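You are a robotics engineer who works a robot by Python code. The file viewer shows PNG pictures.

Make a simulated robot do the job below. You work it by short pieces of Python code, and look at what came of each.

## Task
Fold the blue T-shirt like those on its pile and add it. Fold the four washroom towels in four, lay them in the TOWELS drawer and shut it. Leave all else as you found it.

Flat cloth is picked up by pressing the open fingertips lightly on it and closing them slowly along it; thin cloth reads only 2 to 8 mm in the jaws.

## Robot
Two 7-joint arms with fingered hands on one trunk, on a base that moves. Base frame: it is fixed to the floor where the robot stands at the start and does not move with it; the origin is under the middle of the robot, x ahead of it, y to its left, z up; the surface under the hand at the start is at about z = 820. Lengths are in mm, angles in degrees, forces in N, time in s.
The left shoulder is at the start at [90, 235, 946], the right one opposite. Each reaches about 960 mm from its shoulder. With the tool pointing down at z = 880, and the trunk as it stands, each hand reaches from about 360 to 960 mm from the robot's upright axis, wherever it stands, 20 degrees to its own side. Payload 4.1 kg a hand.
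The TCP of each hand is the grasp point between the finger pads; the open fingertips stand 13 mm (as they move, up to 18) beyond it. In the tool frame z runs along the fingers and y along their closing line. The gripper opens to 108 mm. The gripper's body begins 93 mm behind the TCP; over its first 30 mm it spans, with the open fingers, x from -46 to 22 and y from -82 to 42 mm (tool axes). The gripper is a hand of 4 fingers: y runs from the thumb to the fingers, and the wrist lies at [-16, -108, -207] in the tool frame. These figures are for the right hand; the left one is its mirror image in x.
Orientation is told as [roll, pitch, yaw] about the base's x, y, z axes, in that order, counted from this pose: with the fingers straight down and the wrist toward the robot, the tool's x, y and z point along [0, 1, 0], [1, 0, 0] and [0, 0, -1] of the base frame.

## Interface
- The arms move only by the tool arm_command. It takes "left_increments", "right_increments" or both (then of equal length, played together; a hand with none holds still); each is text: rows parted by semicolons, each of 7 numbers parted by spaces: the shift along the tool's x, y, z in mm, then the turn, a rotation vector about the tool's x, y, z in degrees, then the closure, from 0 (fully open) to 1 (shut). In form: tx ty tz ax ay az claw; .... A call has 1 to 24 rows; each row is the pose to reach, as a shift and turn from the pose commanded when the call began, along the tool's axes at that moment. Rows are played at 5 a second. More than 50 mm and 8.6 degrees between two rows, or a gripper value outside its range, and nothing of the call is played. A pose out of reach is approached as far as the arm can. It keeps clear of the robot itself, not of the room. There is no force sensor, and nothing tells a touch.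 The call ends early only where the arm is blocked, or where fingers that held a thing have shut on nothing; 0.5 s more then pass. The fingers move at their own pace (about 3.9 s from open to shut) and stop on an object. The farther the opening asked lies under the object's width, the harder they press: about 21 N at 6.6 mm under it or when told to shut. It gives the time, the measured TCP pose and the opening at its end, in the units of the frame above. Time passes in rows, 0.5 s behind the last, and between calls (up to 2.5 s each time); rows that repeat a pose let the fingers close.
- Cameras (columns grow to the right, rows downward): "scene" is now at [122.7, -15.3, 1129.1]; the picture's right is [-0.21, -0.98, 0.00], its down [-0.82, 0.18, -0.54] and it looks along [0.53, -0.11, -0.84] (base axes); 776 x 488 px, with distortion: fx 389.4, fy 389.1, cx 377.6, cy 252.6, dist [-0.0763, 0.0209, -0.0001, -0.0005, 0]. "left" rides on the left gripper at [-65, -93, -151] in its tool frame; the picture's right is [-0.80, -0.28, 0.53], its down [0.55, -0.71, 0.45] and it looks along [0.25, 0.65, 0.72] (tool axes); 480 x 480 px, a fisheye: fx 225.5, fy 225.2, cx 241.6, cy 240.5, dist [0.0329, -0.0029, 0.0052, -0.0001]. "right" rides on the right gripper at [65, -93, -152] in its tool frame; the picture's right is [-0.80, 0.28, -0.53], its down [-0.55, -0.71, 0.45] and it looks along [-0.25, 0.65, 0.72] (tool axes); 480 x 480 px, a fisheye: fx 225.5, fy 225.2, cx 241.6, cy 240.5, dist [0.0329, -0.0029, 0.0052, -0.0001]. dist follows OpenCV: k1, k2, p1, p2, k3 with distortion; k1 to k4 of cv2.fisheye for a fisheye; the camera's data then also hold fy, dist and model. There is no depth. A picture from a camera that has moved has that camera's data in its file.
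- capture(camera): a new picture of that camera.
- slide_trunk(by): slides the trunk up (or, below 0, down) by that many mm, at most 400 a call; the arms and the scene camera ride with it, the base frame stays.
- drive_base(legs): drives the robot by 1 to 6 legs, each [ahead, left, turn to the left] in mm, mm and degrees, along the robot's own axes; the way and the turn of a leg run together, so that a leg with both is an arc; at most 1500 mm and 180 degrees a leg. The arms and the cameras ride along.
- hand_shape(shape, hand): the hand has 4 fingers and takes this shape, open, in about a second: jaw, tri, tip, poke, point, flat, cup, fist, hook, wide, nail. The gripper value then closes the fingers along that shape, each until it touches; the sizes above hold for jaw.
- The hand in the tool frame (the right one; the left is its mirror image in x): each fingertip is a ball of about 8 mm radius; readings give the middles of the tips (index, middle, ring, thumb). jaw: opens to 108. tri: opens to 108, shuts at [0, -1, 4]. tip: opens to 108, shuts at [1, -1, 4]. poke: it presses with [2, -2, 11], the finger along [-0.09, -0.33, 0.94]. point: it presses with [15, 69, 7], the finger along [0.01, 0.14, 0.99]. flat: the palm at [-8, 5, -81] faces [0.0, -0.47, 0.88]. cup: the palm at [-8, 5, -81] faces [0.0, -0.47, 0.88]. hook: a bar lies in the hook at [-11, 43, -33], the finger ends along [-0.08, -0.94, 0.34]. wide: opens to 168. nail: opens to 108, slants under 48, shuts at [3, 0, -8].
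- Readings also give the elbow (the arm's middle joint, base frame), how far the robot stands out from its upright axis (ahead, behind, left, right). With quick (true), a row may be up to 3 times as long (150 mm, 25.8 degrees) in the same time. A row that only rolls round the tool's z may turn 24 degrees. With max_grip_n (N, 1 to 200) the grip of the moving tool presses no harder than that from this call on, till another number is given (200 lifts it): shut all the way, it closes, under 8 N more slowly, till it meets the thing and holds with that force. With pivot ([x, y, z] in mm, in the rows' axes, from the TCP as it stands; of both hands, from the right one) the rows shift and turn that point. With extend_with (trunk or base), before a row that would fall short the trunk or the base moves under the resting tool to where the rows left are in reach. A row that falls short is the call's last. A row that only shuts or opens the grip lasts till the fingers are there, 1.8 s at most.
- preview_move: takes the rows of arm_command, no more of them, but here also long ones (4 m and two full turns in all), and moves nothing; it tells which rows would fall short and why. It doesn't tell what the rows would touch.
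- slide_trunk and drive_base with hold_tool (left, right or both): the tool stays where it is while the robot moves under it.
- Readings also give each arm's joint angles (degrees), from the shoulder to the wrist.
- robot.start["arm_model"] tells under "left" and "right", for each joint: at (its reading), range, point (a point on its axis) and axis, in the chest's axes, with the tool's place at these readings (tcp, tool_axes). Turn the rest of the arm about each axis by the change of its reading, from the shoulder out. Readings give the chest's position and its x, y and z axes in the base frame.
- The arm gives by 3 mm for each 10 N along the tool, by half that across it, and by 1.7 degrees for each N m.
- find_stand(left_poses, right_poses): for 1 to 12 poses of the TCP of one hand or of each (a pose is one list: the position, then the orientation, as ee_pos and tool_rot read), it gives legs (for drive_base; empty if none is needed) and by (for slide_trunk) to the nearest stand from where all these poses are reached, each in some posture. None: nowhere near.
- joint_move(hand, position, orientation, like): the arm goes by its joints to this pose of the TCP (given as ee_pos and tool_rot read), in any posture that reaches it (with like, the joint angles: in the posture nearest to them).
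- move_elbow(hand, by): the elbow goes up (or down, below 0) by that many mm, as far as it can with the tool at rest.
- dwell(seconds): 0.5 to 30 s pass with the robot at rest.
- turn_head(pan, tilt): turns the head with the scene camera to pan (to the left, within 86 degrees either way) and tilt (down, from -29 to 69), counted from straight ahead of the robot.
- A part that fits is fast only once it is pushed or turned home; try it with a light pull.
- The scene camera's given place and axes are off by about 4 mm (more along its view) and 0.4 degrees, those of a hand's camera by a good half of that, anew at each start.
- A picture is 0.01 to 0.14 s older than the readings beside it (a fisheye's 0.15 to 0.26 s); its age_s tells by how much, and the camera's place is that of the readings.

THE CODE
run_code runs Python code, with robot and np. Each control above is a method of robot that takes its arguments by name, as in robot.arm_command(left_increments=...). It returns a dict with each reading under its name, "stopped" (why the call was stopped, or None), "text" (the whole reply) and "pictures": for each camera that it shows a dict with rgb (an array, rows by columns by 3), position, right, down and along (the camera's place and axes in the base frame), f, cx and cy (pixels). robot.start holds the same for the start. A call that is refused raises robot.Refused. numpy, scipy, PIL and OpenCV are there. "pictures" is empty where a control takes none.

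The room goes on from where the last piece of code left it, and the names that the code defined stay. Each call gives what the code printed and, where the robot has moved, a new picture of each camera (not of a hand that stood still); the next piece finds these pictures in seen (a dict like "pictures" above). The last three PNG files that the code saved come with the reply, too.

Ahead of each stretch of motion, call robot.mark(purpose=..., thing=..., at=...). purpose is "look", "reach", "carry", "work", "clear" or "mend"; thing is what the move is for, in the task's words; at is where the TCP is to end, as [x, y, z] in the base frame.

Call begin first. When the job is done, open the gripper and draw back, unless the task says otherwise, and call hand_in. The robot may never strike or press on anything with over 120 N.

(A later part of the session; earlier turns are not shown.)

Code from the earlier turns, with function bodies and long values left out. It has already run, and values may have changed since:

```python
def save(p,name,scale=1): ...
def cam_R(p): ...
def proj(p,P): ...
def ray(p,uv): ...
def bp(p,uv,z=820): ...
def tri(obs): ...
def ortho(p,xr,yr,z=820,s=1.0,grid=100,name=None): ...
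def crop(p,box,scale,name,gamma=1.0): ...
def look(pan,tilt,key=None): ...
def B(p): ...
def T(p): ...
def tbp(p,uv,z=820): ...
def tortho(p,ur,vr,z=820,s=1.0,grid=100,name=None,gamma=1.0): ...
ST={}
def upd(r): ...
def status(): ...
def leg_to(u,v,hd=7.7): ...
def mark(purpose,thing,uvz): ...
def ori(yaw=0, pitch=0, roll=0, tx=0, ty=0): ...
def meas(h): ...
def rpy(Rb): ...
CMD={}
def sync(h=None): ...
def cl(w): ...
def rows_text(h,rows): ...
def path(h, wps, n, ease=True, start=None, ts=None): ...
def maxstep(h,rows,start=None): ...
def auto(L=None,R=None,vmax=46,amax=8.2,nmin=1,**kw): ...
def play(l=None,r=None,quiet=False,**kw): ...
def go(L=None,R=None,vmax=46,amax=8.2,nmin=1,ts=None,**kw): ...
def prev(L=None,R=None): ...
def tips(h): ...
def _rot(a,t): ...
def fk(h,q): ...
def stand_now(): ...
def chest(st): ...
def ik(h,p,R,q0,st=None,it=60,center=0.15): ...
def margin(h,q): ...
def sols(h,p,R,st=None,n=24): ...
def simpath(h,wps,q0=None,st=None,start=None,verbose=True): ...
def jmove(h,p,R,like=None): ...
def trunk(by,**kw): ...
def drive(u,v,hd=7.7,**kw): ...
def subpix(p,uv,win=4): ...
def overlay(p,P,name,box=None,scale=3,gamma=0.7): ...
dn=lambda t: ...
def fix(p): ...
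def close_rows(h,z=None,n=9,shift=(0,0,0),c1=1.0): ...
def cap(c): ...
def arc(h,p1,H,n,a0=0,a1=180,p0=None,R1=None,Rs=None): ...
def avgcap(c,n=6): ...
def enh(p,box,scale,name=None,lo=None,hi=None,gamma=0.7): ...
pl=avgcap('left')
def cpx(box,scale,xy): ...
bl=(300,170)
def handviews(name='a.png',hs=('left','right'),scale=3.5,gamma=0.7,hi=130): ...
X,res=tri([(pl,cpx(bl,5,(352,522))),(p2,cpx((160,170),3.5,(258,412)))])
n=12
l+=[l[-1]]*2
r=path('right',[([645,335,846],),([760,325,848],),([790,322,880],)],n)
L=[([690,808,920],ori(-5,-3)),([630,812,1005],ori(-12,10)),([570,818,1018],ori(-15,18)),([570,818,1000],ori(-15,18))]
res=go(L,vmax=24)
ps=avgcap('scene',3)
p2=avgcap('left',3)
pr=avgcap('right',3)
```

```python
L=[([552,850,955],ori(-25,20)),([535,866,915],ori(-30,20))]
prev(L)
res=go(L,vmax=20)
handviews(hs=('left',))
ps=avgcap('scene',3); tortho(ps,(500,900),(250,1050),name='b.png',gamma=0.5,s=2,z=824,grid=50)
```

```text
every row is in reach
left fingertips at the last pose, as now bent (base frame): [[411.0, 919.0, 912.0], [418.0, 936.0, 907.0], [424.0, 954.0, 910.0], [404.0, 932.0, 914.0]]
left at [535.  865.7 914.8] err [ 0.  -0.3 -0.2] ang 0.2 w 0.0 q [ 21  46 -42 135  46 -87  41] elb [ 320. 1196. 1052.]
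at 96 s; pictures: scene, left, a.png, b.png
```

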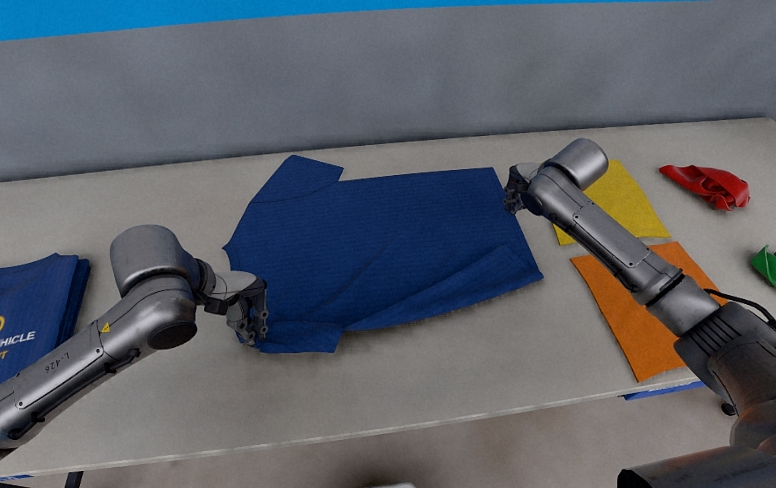

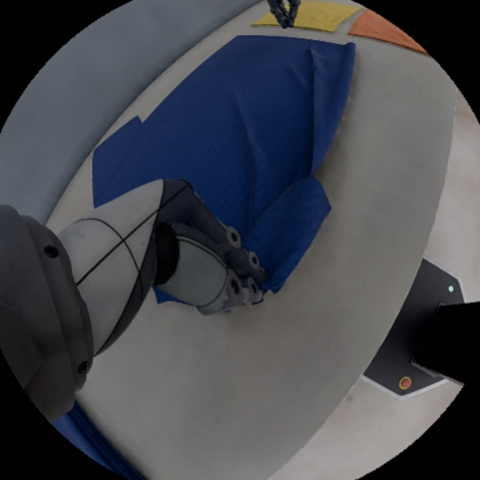

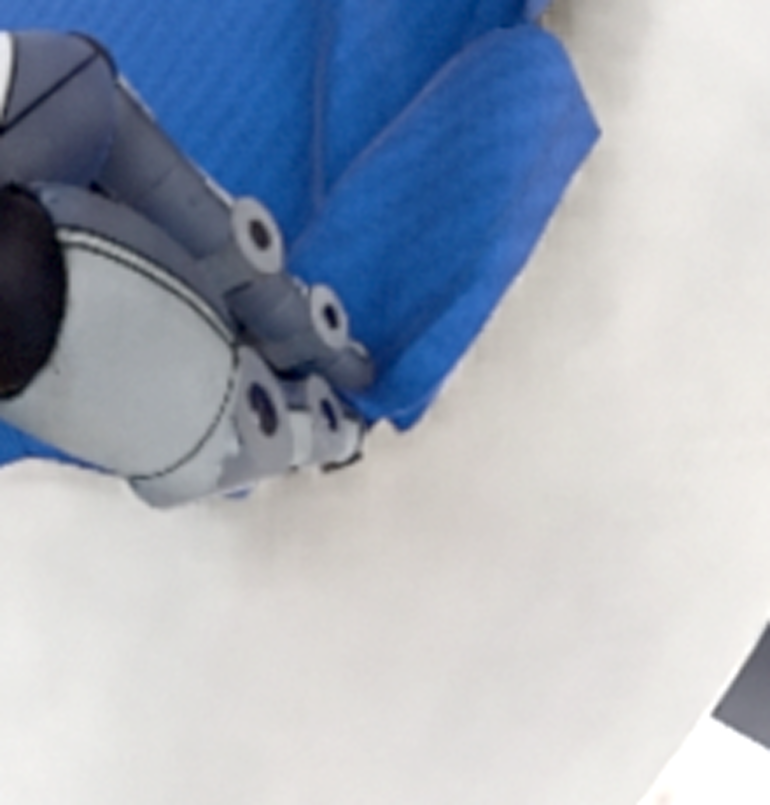

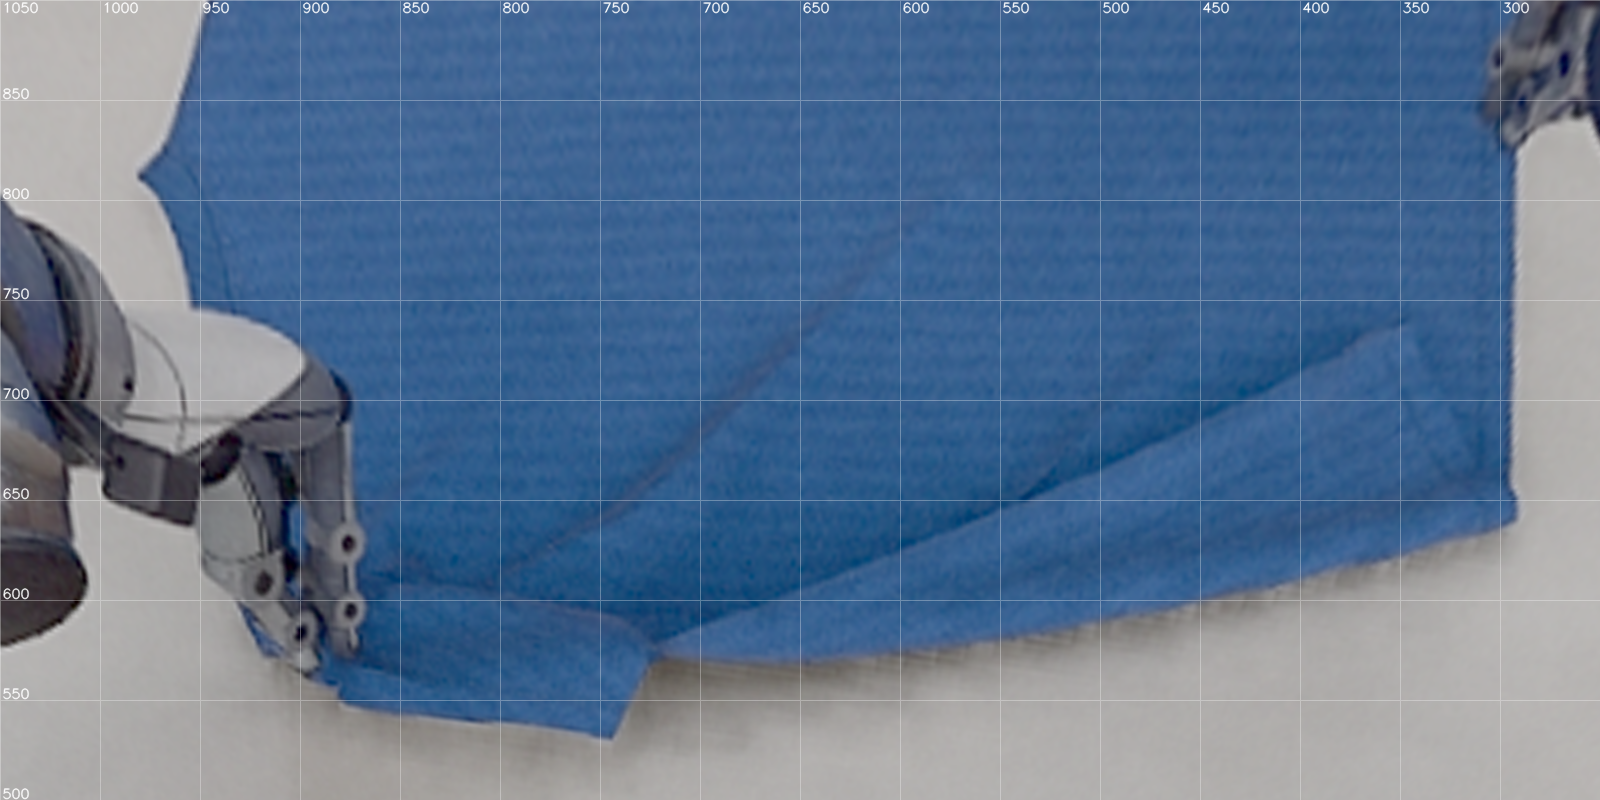

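```python
mark('mend','near side of the blue T-shirt',[503,843,850])
n=18
l=path('left',[([512,848,885],ori(-25,8)),([500,840,850],ori(-20,0))],n)
r=path('right',[([785,375,848],),([760,380,840],),([520,345,840],),([485,335,865],)],n)
print(maxstep('left',l),maxstep('right',r))
prev([(l[-1][0],l[-1][1])],[(r[-1][0],r[-1][1])])
res=play(l,r)
ps=avgcap('scene',3); tortho(ps,(400,900),(250,1050),name='b.png',gamma=0.5,s=2,z=824,grid=50)
```

```text
(np.float64(5.897239551789375), np.float64(1.3675798157256516)) (np.float64(24.908804438546966), np.float64(6.36110936292703e-15))
every row is in reach
left fingertips at the last pose, as now bent (base frame): [[384.0, 888.0, 846.0], [388.0, 907.0, 845.0], [389.0, 925.0, 850.0], [373.0, 900.0, 846.0]]
right fingertips at the last pose, as now bent (base frame): [[440.0, 409.0, 859.0], [441.0, 390.0, 860.0], [444.0, 371.0, 864.0], [431.0, 399.0, 861.0]]
left at [500.4 838.7 849.4] err [ 0.4 -1.3 -0.6] ang 0.1 w 0.0 q [  4  38 -55 134  -2 -76  47] elb [ 209. 1159.  985.]
right at [486.3 336.3 864.6] err [ 1.3  1.3 -0.4] ang 0.4 w 0.0 q [-22  50 -18 136  11 -63  44] elb [  68.  181. 1060.]
at 102 s; pictures: scene, right, left, b.png
```

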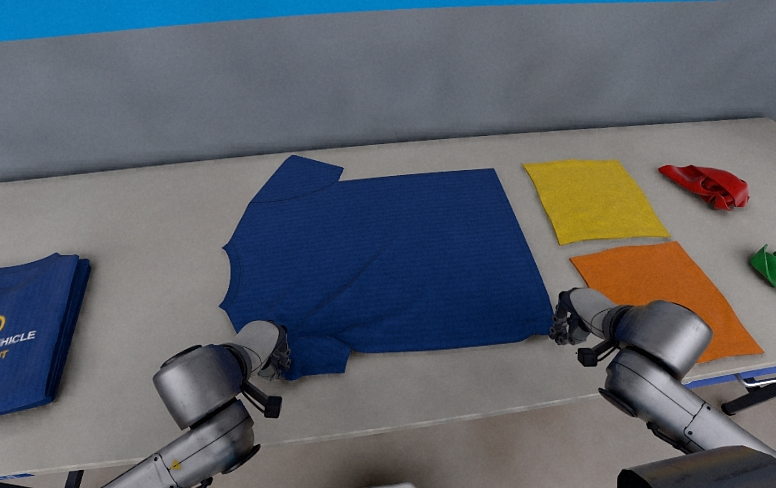

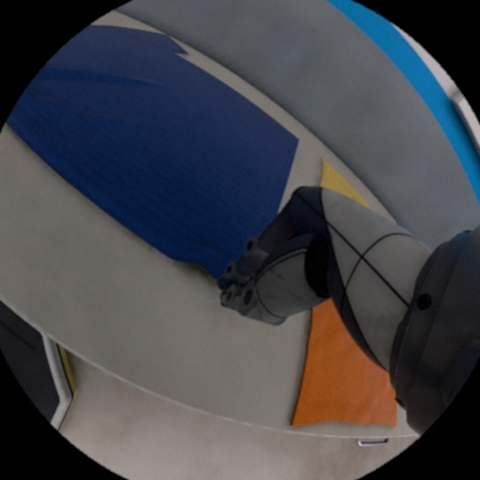

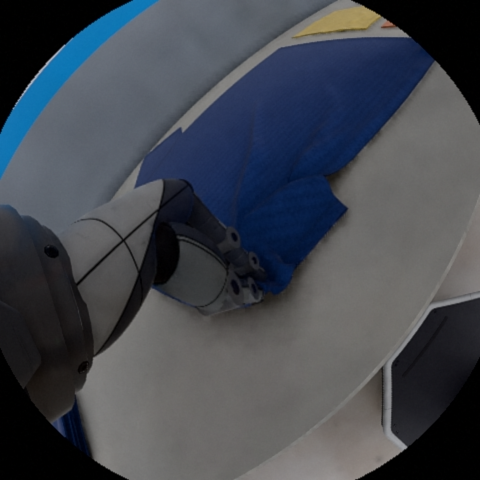

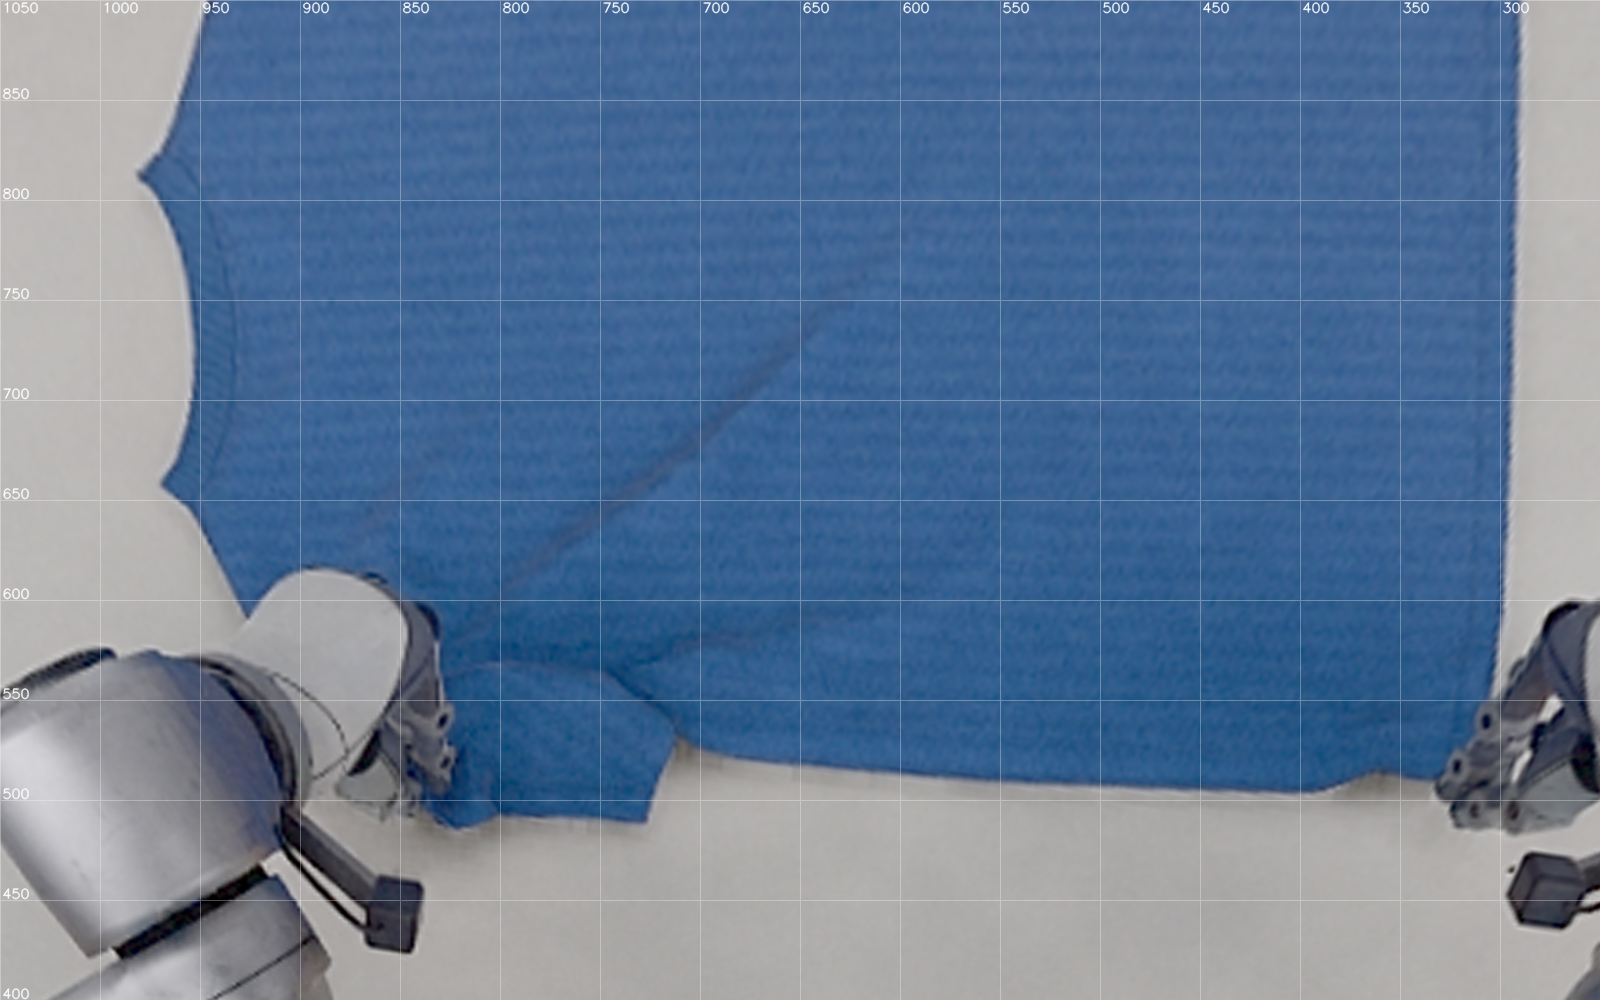

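```python
mark('mend','near sleeve of the blue T-shirt',[510,880,930])
W=cl(48)
l=[(CMD['left'][0]+[0,0,i],CMD['left'][1],W) for i in range(3)]
l+=path('left',[([505,850,890],),([520,890,935],ori(-30,5))],7,start=l[-1])
r=path('right',[([520,330,885],ori(10,0),W)],10)
r=[(p,R,W) for p,R,c in r]
res=play(l,r)
ps=avgcap('scene',3); tortho(ps,(350,900),(250,1050),name='b.png',gamma=0.5,s=2,z=824,grid=50)
pl=avgcap('left',3); _=enh(pl,(200,170,460,430),4,'a.png',hi=120)
```

```text
left at [519.5 888.9 934.2] err [-0.5 -1.1 -0.8] ang 0.2 w 48.0 q [  6  38 -31 144  28 -89  27] elb [ 229. 1166.  993.]
right at [521.1 331.2 884.7] err [ 1.1  1.2 -0.3] ang 0.1 w 47.6 q [-16  59 -18 134  24 -58  38] elb [ 112.  143. 1098.]
at 106 s; pictures: scene, right, left, b.png, a.png
```

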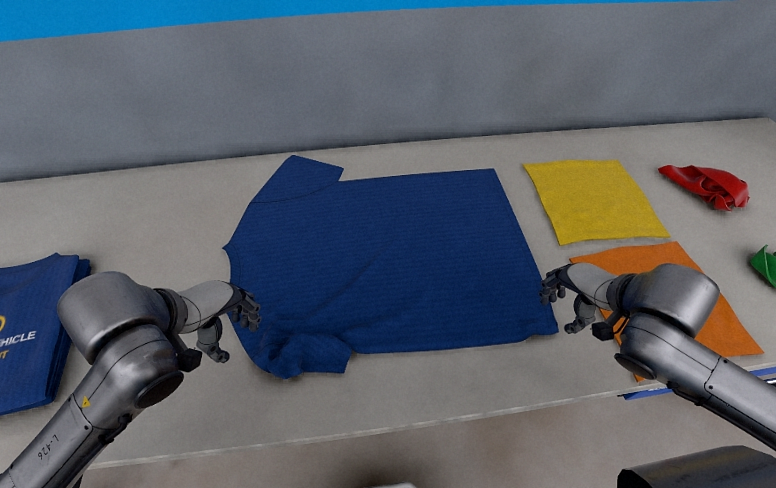

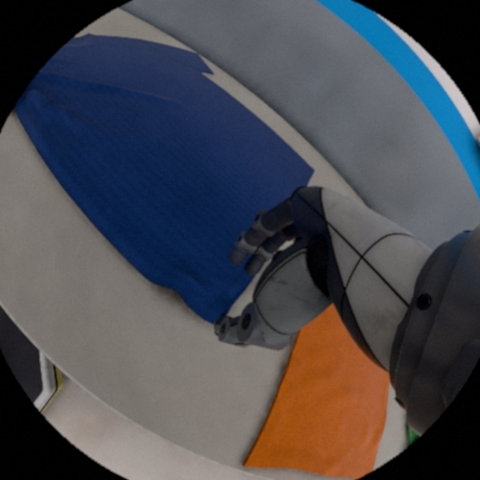

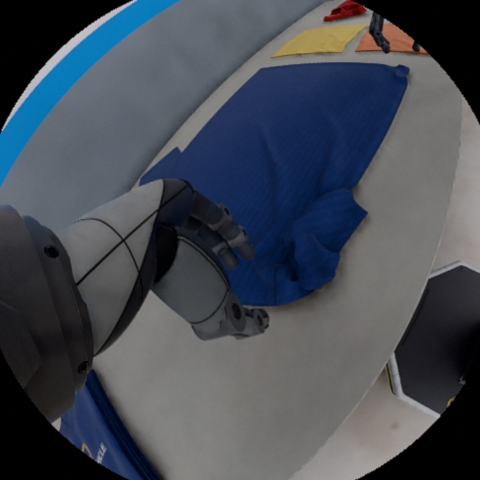

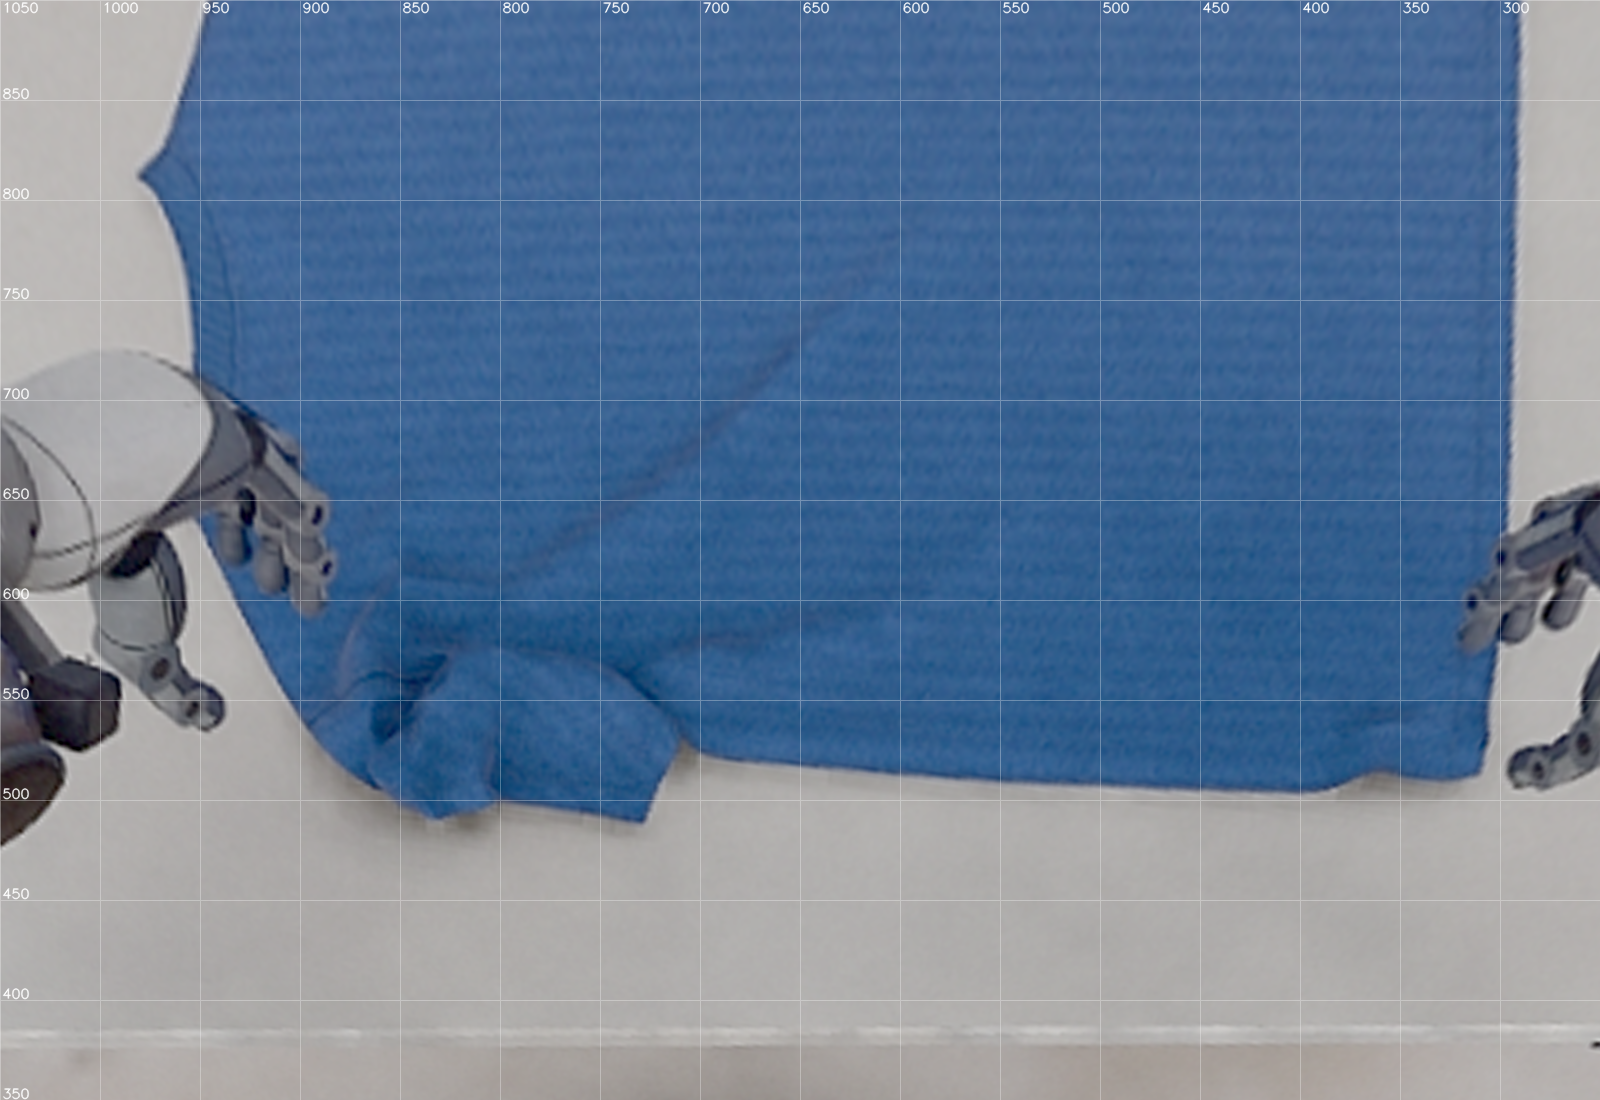

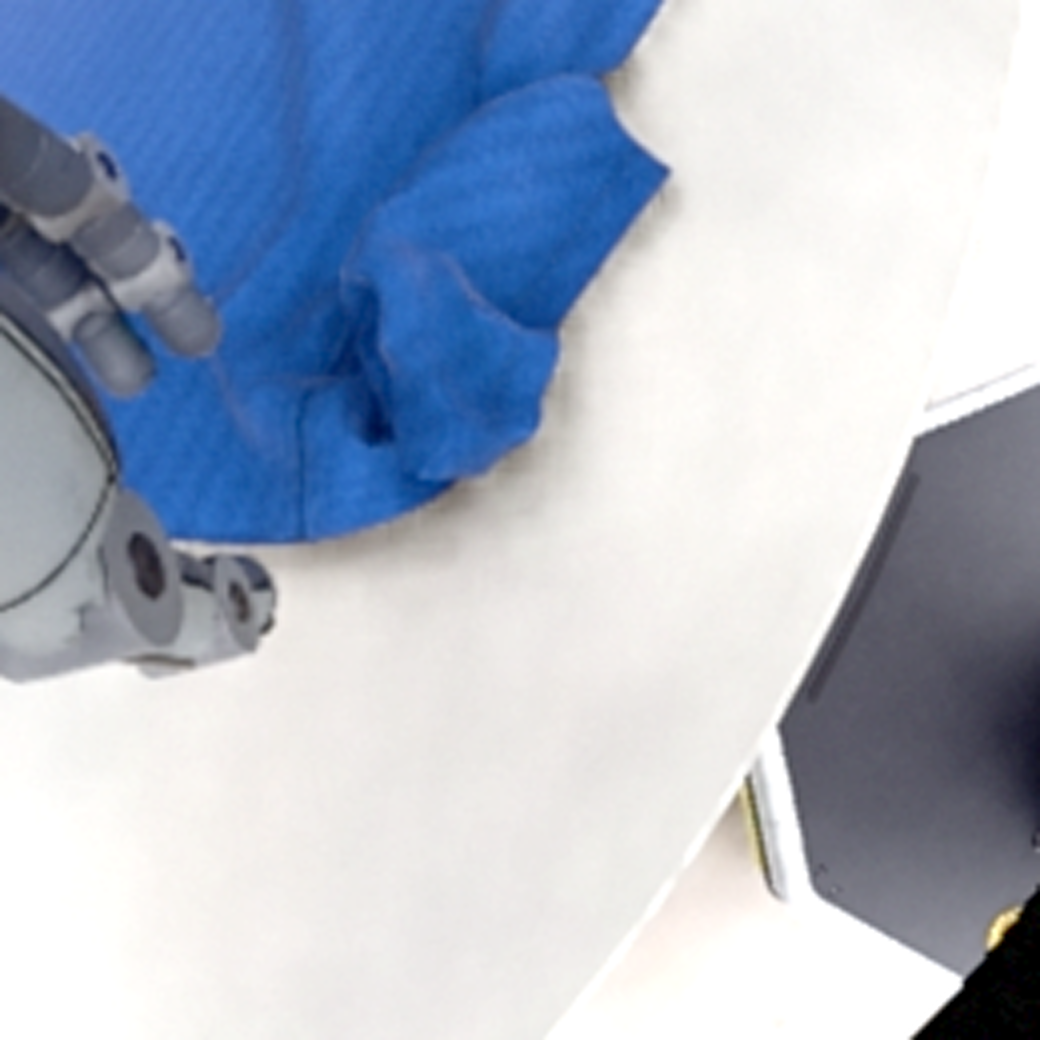

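```python
_=enh(ps,(245,315,365,395),11,'a.png',hi=110)
_=enh(pl,(270,190,380,310),9,'b.png',hi=110)
pr=avgcap('right',3); _=enh(pr,(130,230,280,360),7,'c.png',hi=120)
```

```text
at 106 s; pictures: a.png, b.png, c.png
```

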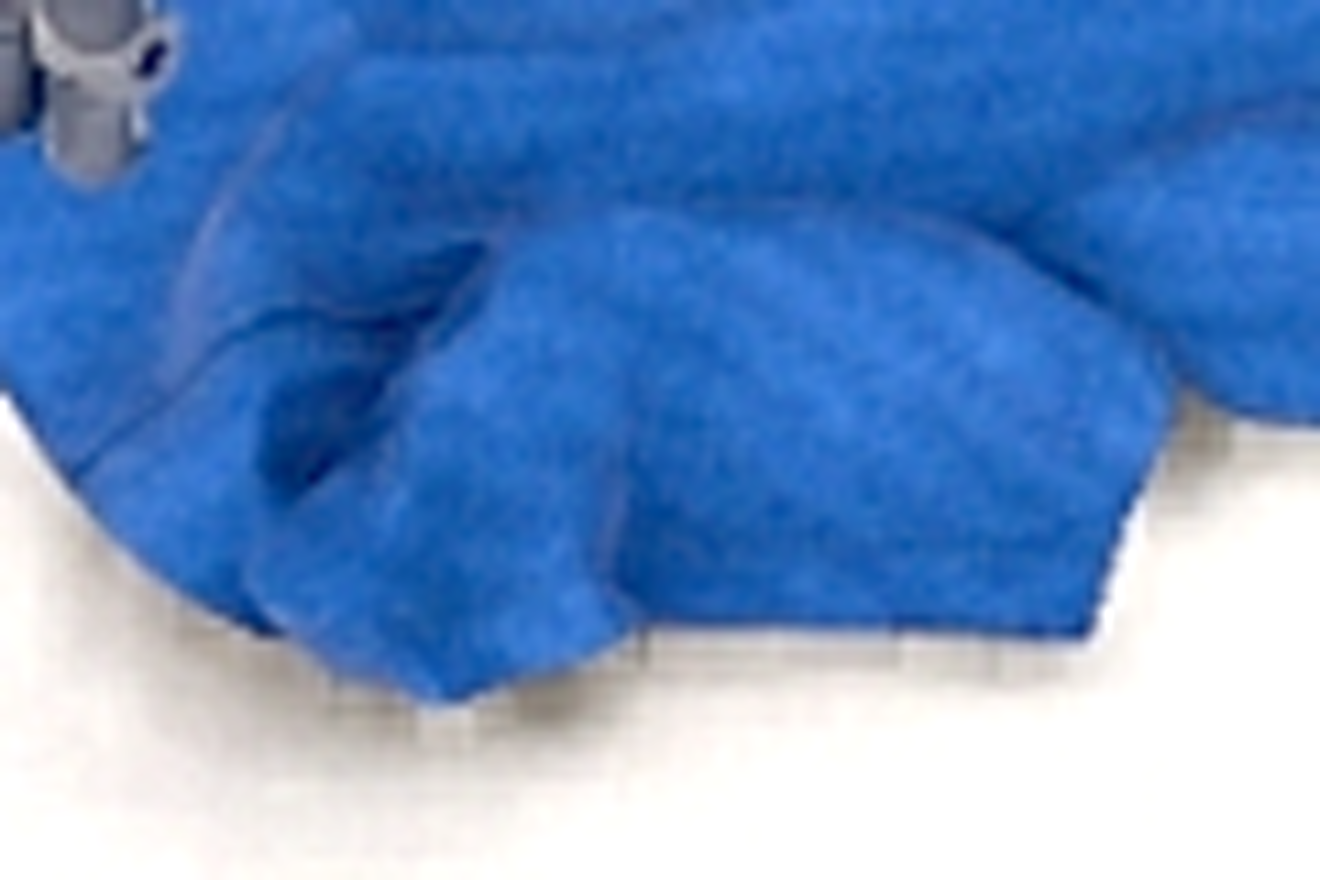

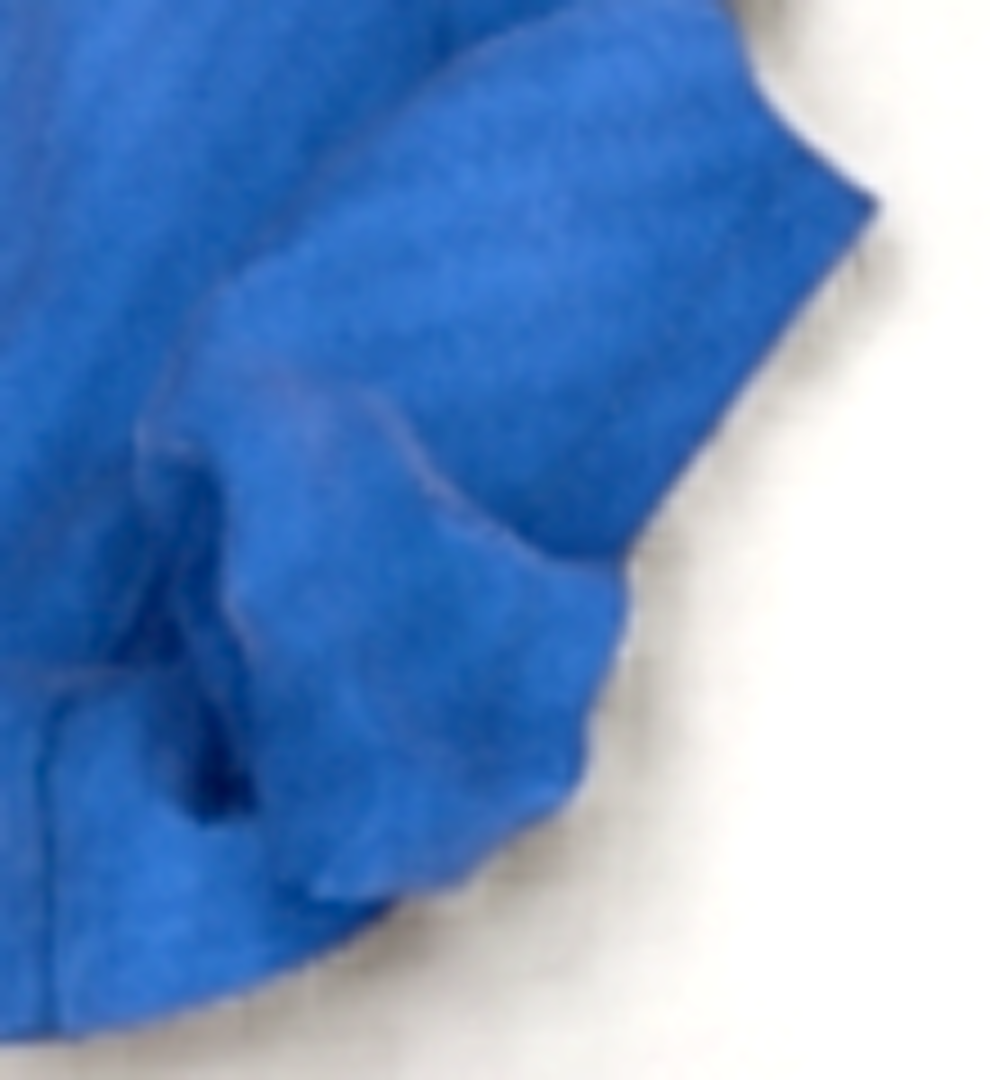

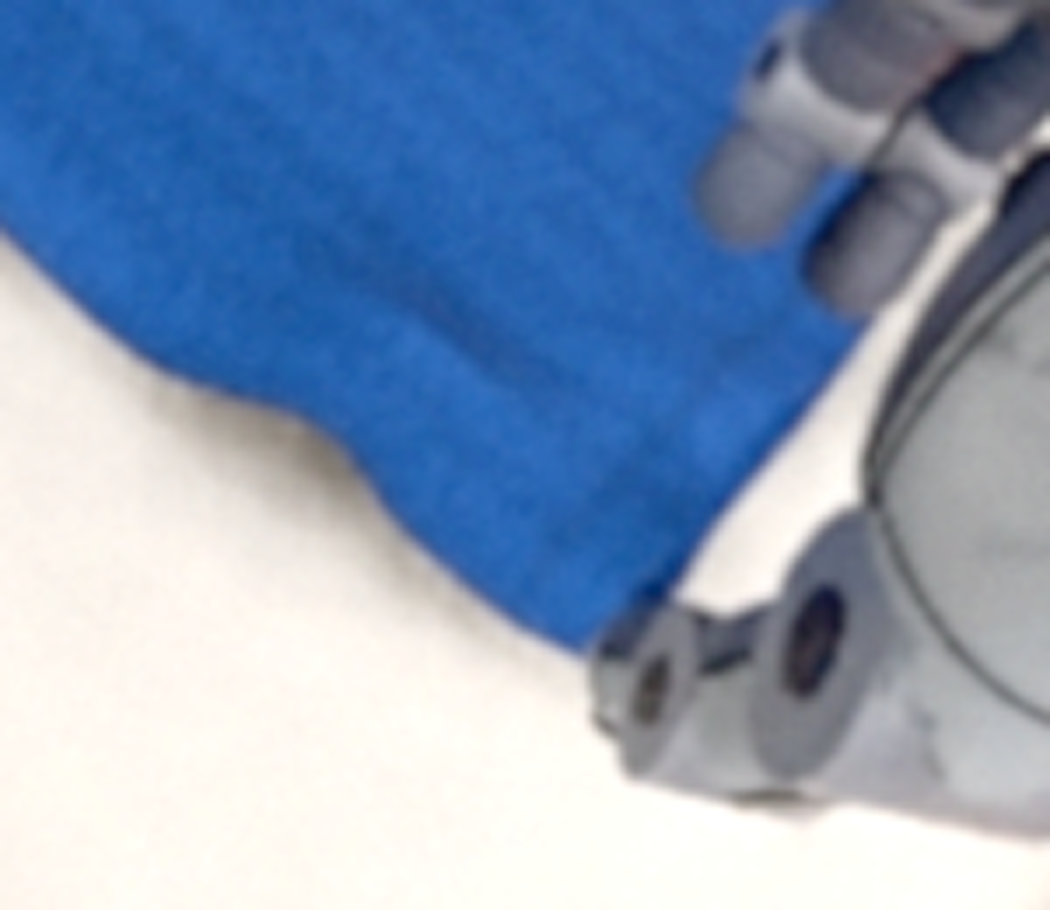

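```python
for nm,a,b in [('tip',(575,790),(445,703)),('r',(625,570),(635,615)),('l',(315,890),(245,570)),('low',(880,205),(1090,640)),('seam',(55,1035),(75,480)),('crest',(140,430),(520,215))]:
    X,res=tri([(pl,cpx((270,190),9,a)),(ps,cpx((245,315),11,b))]); print(nm,T(X).round(0),res)
for xy in [(160,370),(320,425),(400,530),(585,655)]:
    print(xy,[tbp(pr,cpx((130,230),7,xy),z)[0] for z in(822,835)])
```

```text
tip [484. 830. 840.] [0.3 0.3]
r [494. 800. 840.] [1.5 1.5]
l [503. 858. 856.] [0.9 0.9]
low [487. 728. 826.] [0.5 0.5]
seam [529. 891. 838.] [1.1 1.1]
crest [560. 815. 854.] [1.2 1.2]
(160, 370) [array([499., 388., 822.]), array([494., 388., 835.])]
(320, 425) [array([508., 366., 822.]), array([503., 366., 835.])]
(400, 530) [array([504., 347., 822.]), array([499., 349., 835.])]
(585, 655) [array([506., 314., 822.]), array([501., 318., 835.])]
at 106 s; pictures: none, as the robot has not moved
```

```python
mark('reach','near sleeve tip and hem corner of the blue T-shirt',[490,826,843])
L=[([490,840,885],ori(-8,-15),cl(44)),([489,826,843],ori(-5,-20),cl(44))]
R=[([530,338,855],ori(3,0),cl(47)),([531,338,831],ori(0,0),cl(47))]
prev(L,R)
res=go(L,R,vmax=22)
print(tips('left'),tips('right'))
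handviews()
```

```text
every row is in reach
left fingertips at the last pose, as now bent (base frame): [[405.0, 876.0, 849.0], [405.0, 894.0, 850.0], [403.0, 911.0, 853.0], [345.0, 885.0, 829.0]]
right fingertips at the last pose, as now bent (base frame): [[511.0, 420.0, 826.0], [514.0, 401.0, 826.0], [517.0, 383.0, 830.0], [450.0, 400.0, 827.0]]
left at [487.7 825.2 843.2] err [-1.3 -0.8  0.2] ang 0.3 w 44.8 q [-31   0 -36 126 -35 -45  22] elb [ -9. 912. 957.]
right at [532.1 339.2 833.8] err [1.1 1.2 2.8] ang 0.4 w 48.0 q [-14  48 -22 127  12 -61  43] elb [ 111.  189. 1038.]
[[515.2 813.6 848.7]
 [517.8 832.1 849.3]
 [518.5 849.1 853. ]
 [460.6 829.3 829.6]] [[563.1 347.4 830. ]
 [563.  329.4 830.1]
 [563.8 311.4 833.9]
 [500.3 336.3 830.7]]
at 109 s; pictures: scene, right, left, a.png
```

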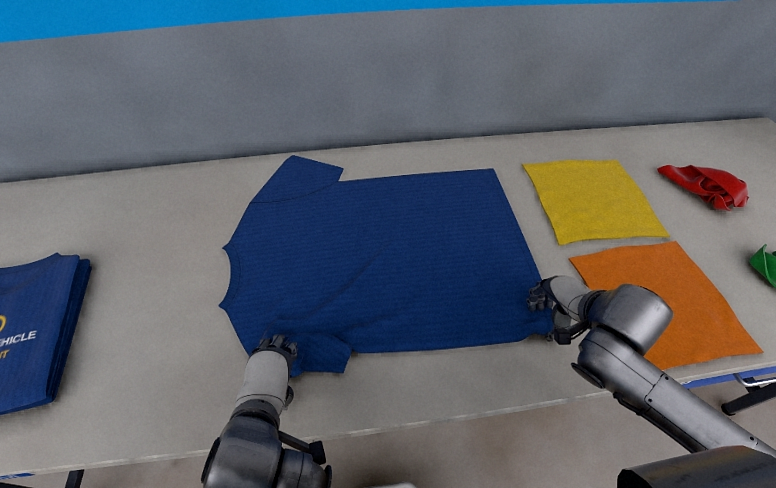

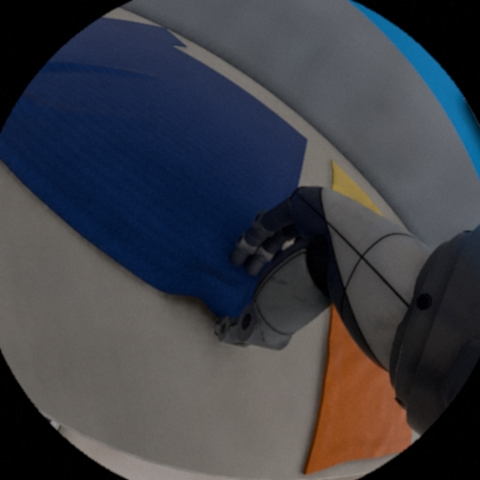

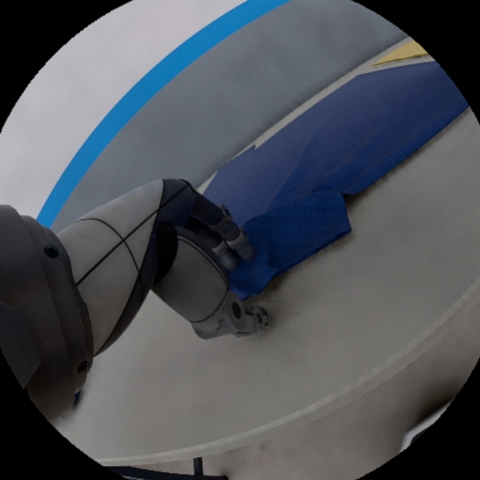

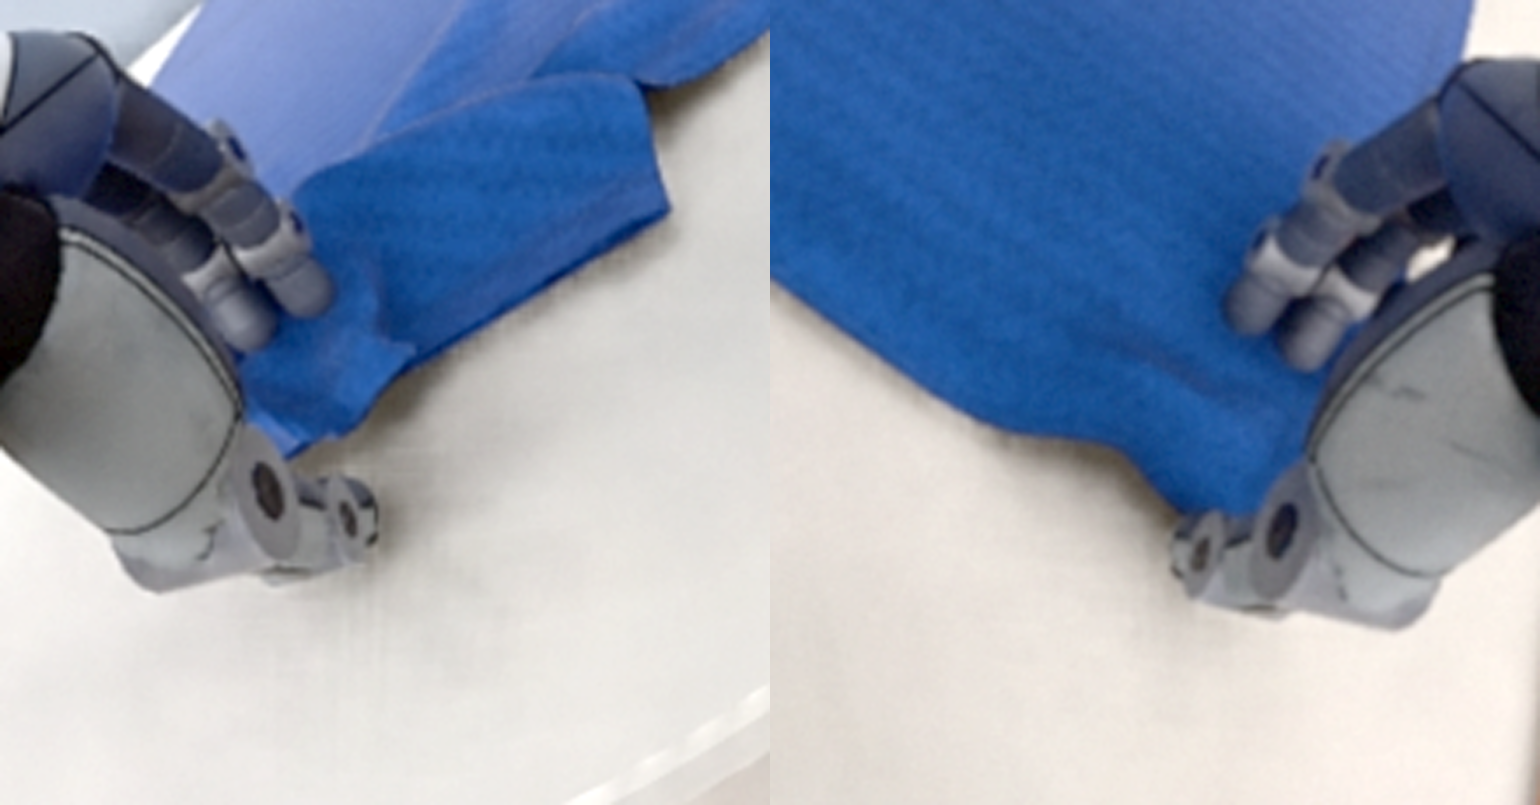

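```python
mark('work','pinch the blue T-shirt',[499,822,837])
l=close_rows('left',None,13,shift=(11,-4,-6)); r=close_rows('right',831.5,13,shift=(15,0,0))
res=play(l,r)
print(ST['left_fingertips'],ST['right_fingertips'])
handviews()
```

```text
left at [499.5 820.7 836.4] err [-0.5 -1.3 -0.6] ang 0.3 w 3.6 q [-23  12 -42 123 -40 -51  40] elb [ 32. 992. 942.]
right at [546.4 338.6 833.1] err [0.4 0.6 1.6] ang 0.1 w 10.8 q [-12  48 -22 126  13 -62  43] elb [ 125.  189. 1036.]
[[-7.9, 9.2, 4.3], [10.7, 5.3, 0.6], [26.2, 6.0, 1.3], [-3.2, 1.1, -1.1]] [[8.5, 12.0, 3.0], [-10.7, 12.4, 2.9], [-28.3, 8.6, -0.1], [2.2, -3.8, 0.7]]
at 112 s; pictures: scene, right, left, a.png
```

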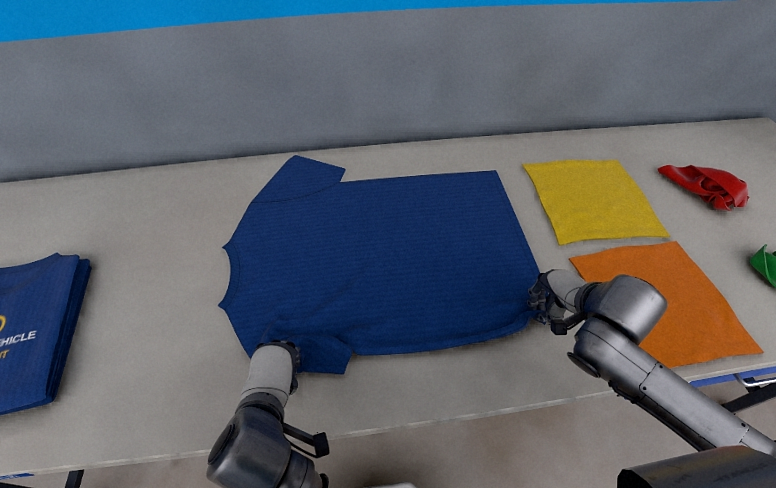

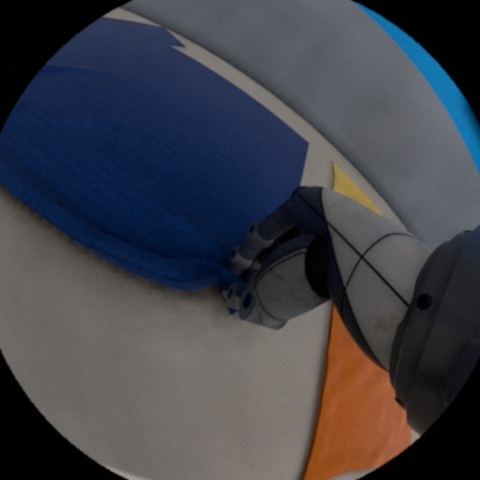

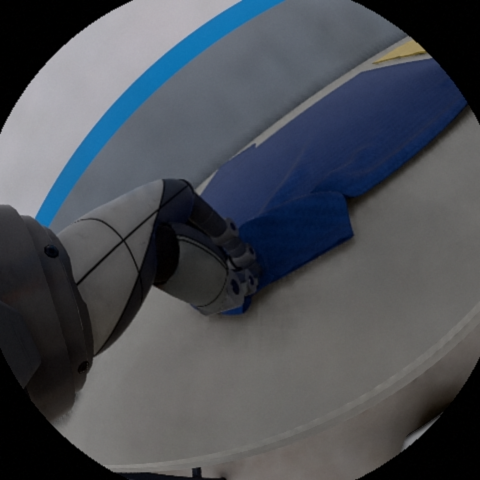

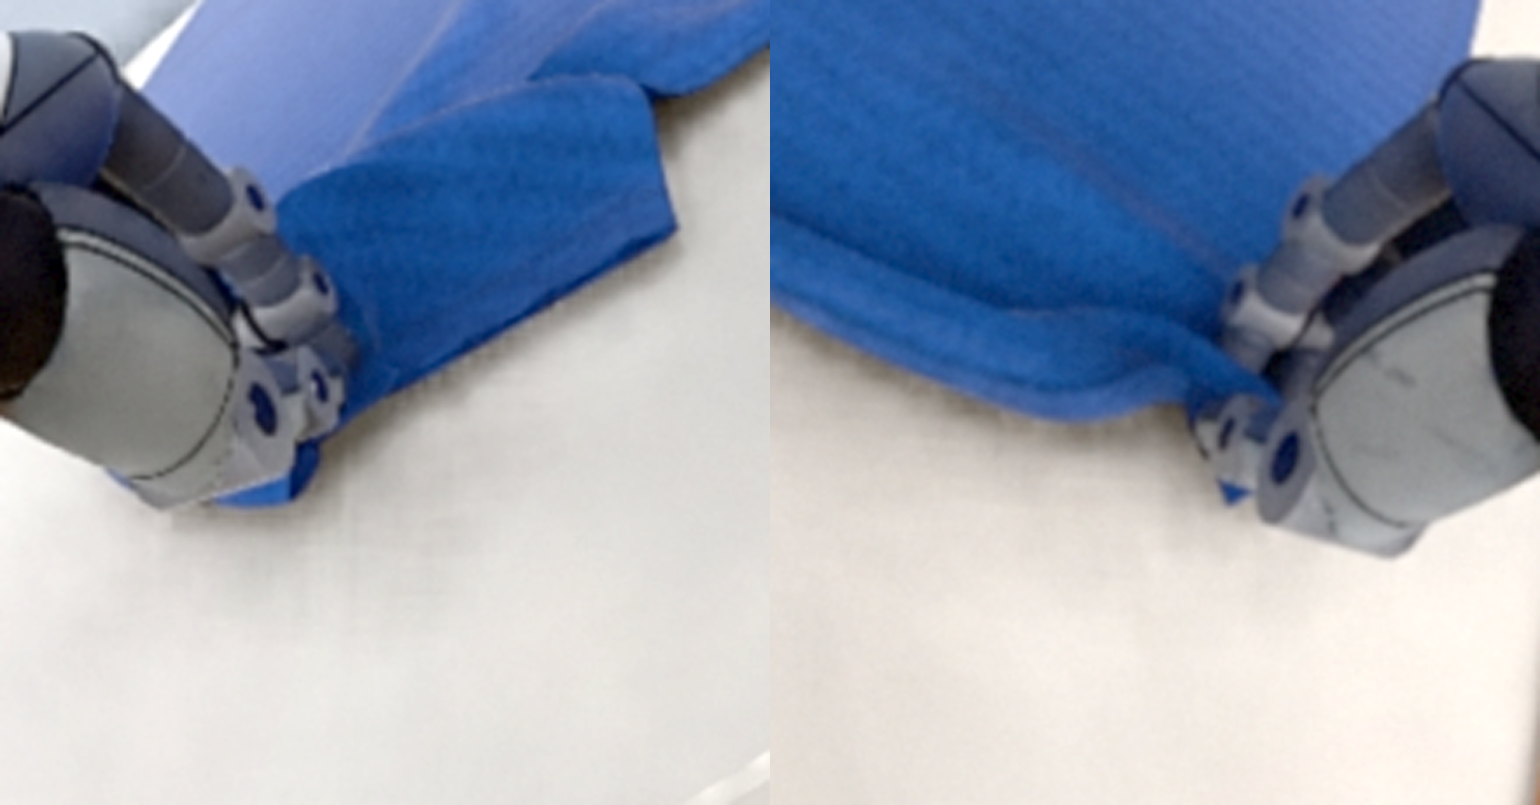

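```python
mark('mend','near sleeve and hem corner of the blue T-shirt',[410,797,834])
L=[([478,815,836],ori(-12,-12)),([455,808,833.5],ori(-25,-3)),([412,797,833],ori(-45,0))]
R=[([540,318,840],),([540,305,840],)]
prev(L)
res=go(L,R,vmax=12,amax=5)
print(ST['left_fingertips'],ST['right_fingertips'])
handviews()
ps=avgcap('scene',3); tortho(ps,(350,1150),(250,1050),name='b.png',gamma=0.5,s=1.6,z=822,grid=50)
```

```text
every row is in reach
left fingertips at the last pose, as now bent (base frame): [[304.0, 832.0, 828.0], [311.0, 849.0, 831.0], [321.0, 863.0, 831.0], [301.0, 841.0, 833.0]]
left at [412.2 794.9 835. ] err [ 0.2 -2.1  2. ] ang 0.2 w 0.0 q [-10  31 -52 139   3 -72  13] elb [ 117. 1120.  962.]
right at [540.5 306.  839.6] err [ 0.5  1.  -0.4] ang 0.1 w 8.0 q [-14  52 -19 126  17 -58  41] elb [ 114.  171. 1058.]
[[-9.0, 9.3, 4.7], [9.7, 1.3, 0.8], [26.6, 2.9, 0.6], [-2.5, 1.4, -0.4]] [[9.0, 11.9, 3.4], [-10.3, 11.8, 4.2], [-28.2, 7.3, -0.1], [1.9, -3.5, 0.5]]
at 115 s; pictures: scene, right, left, a.png, b.png
```

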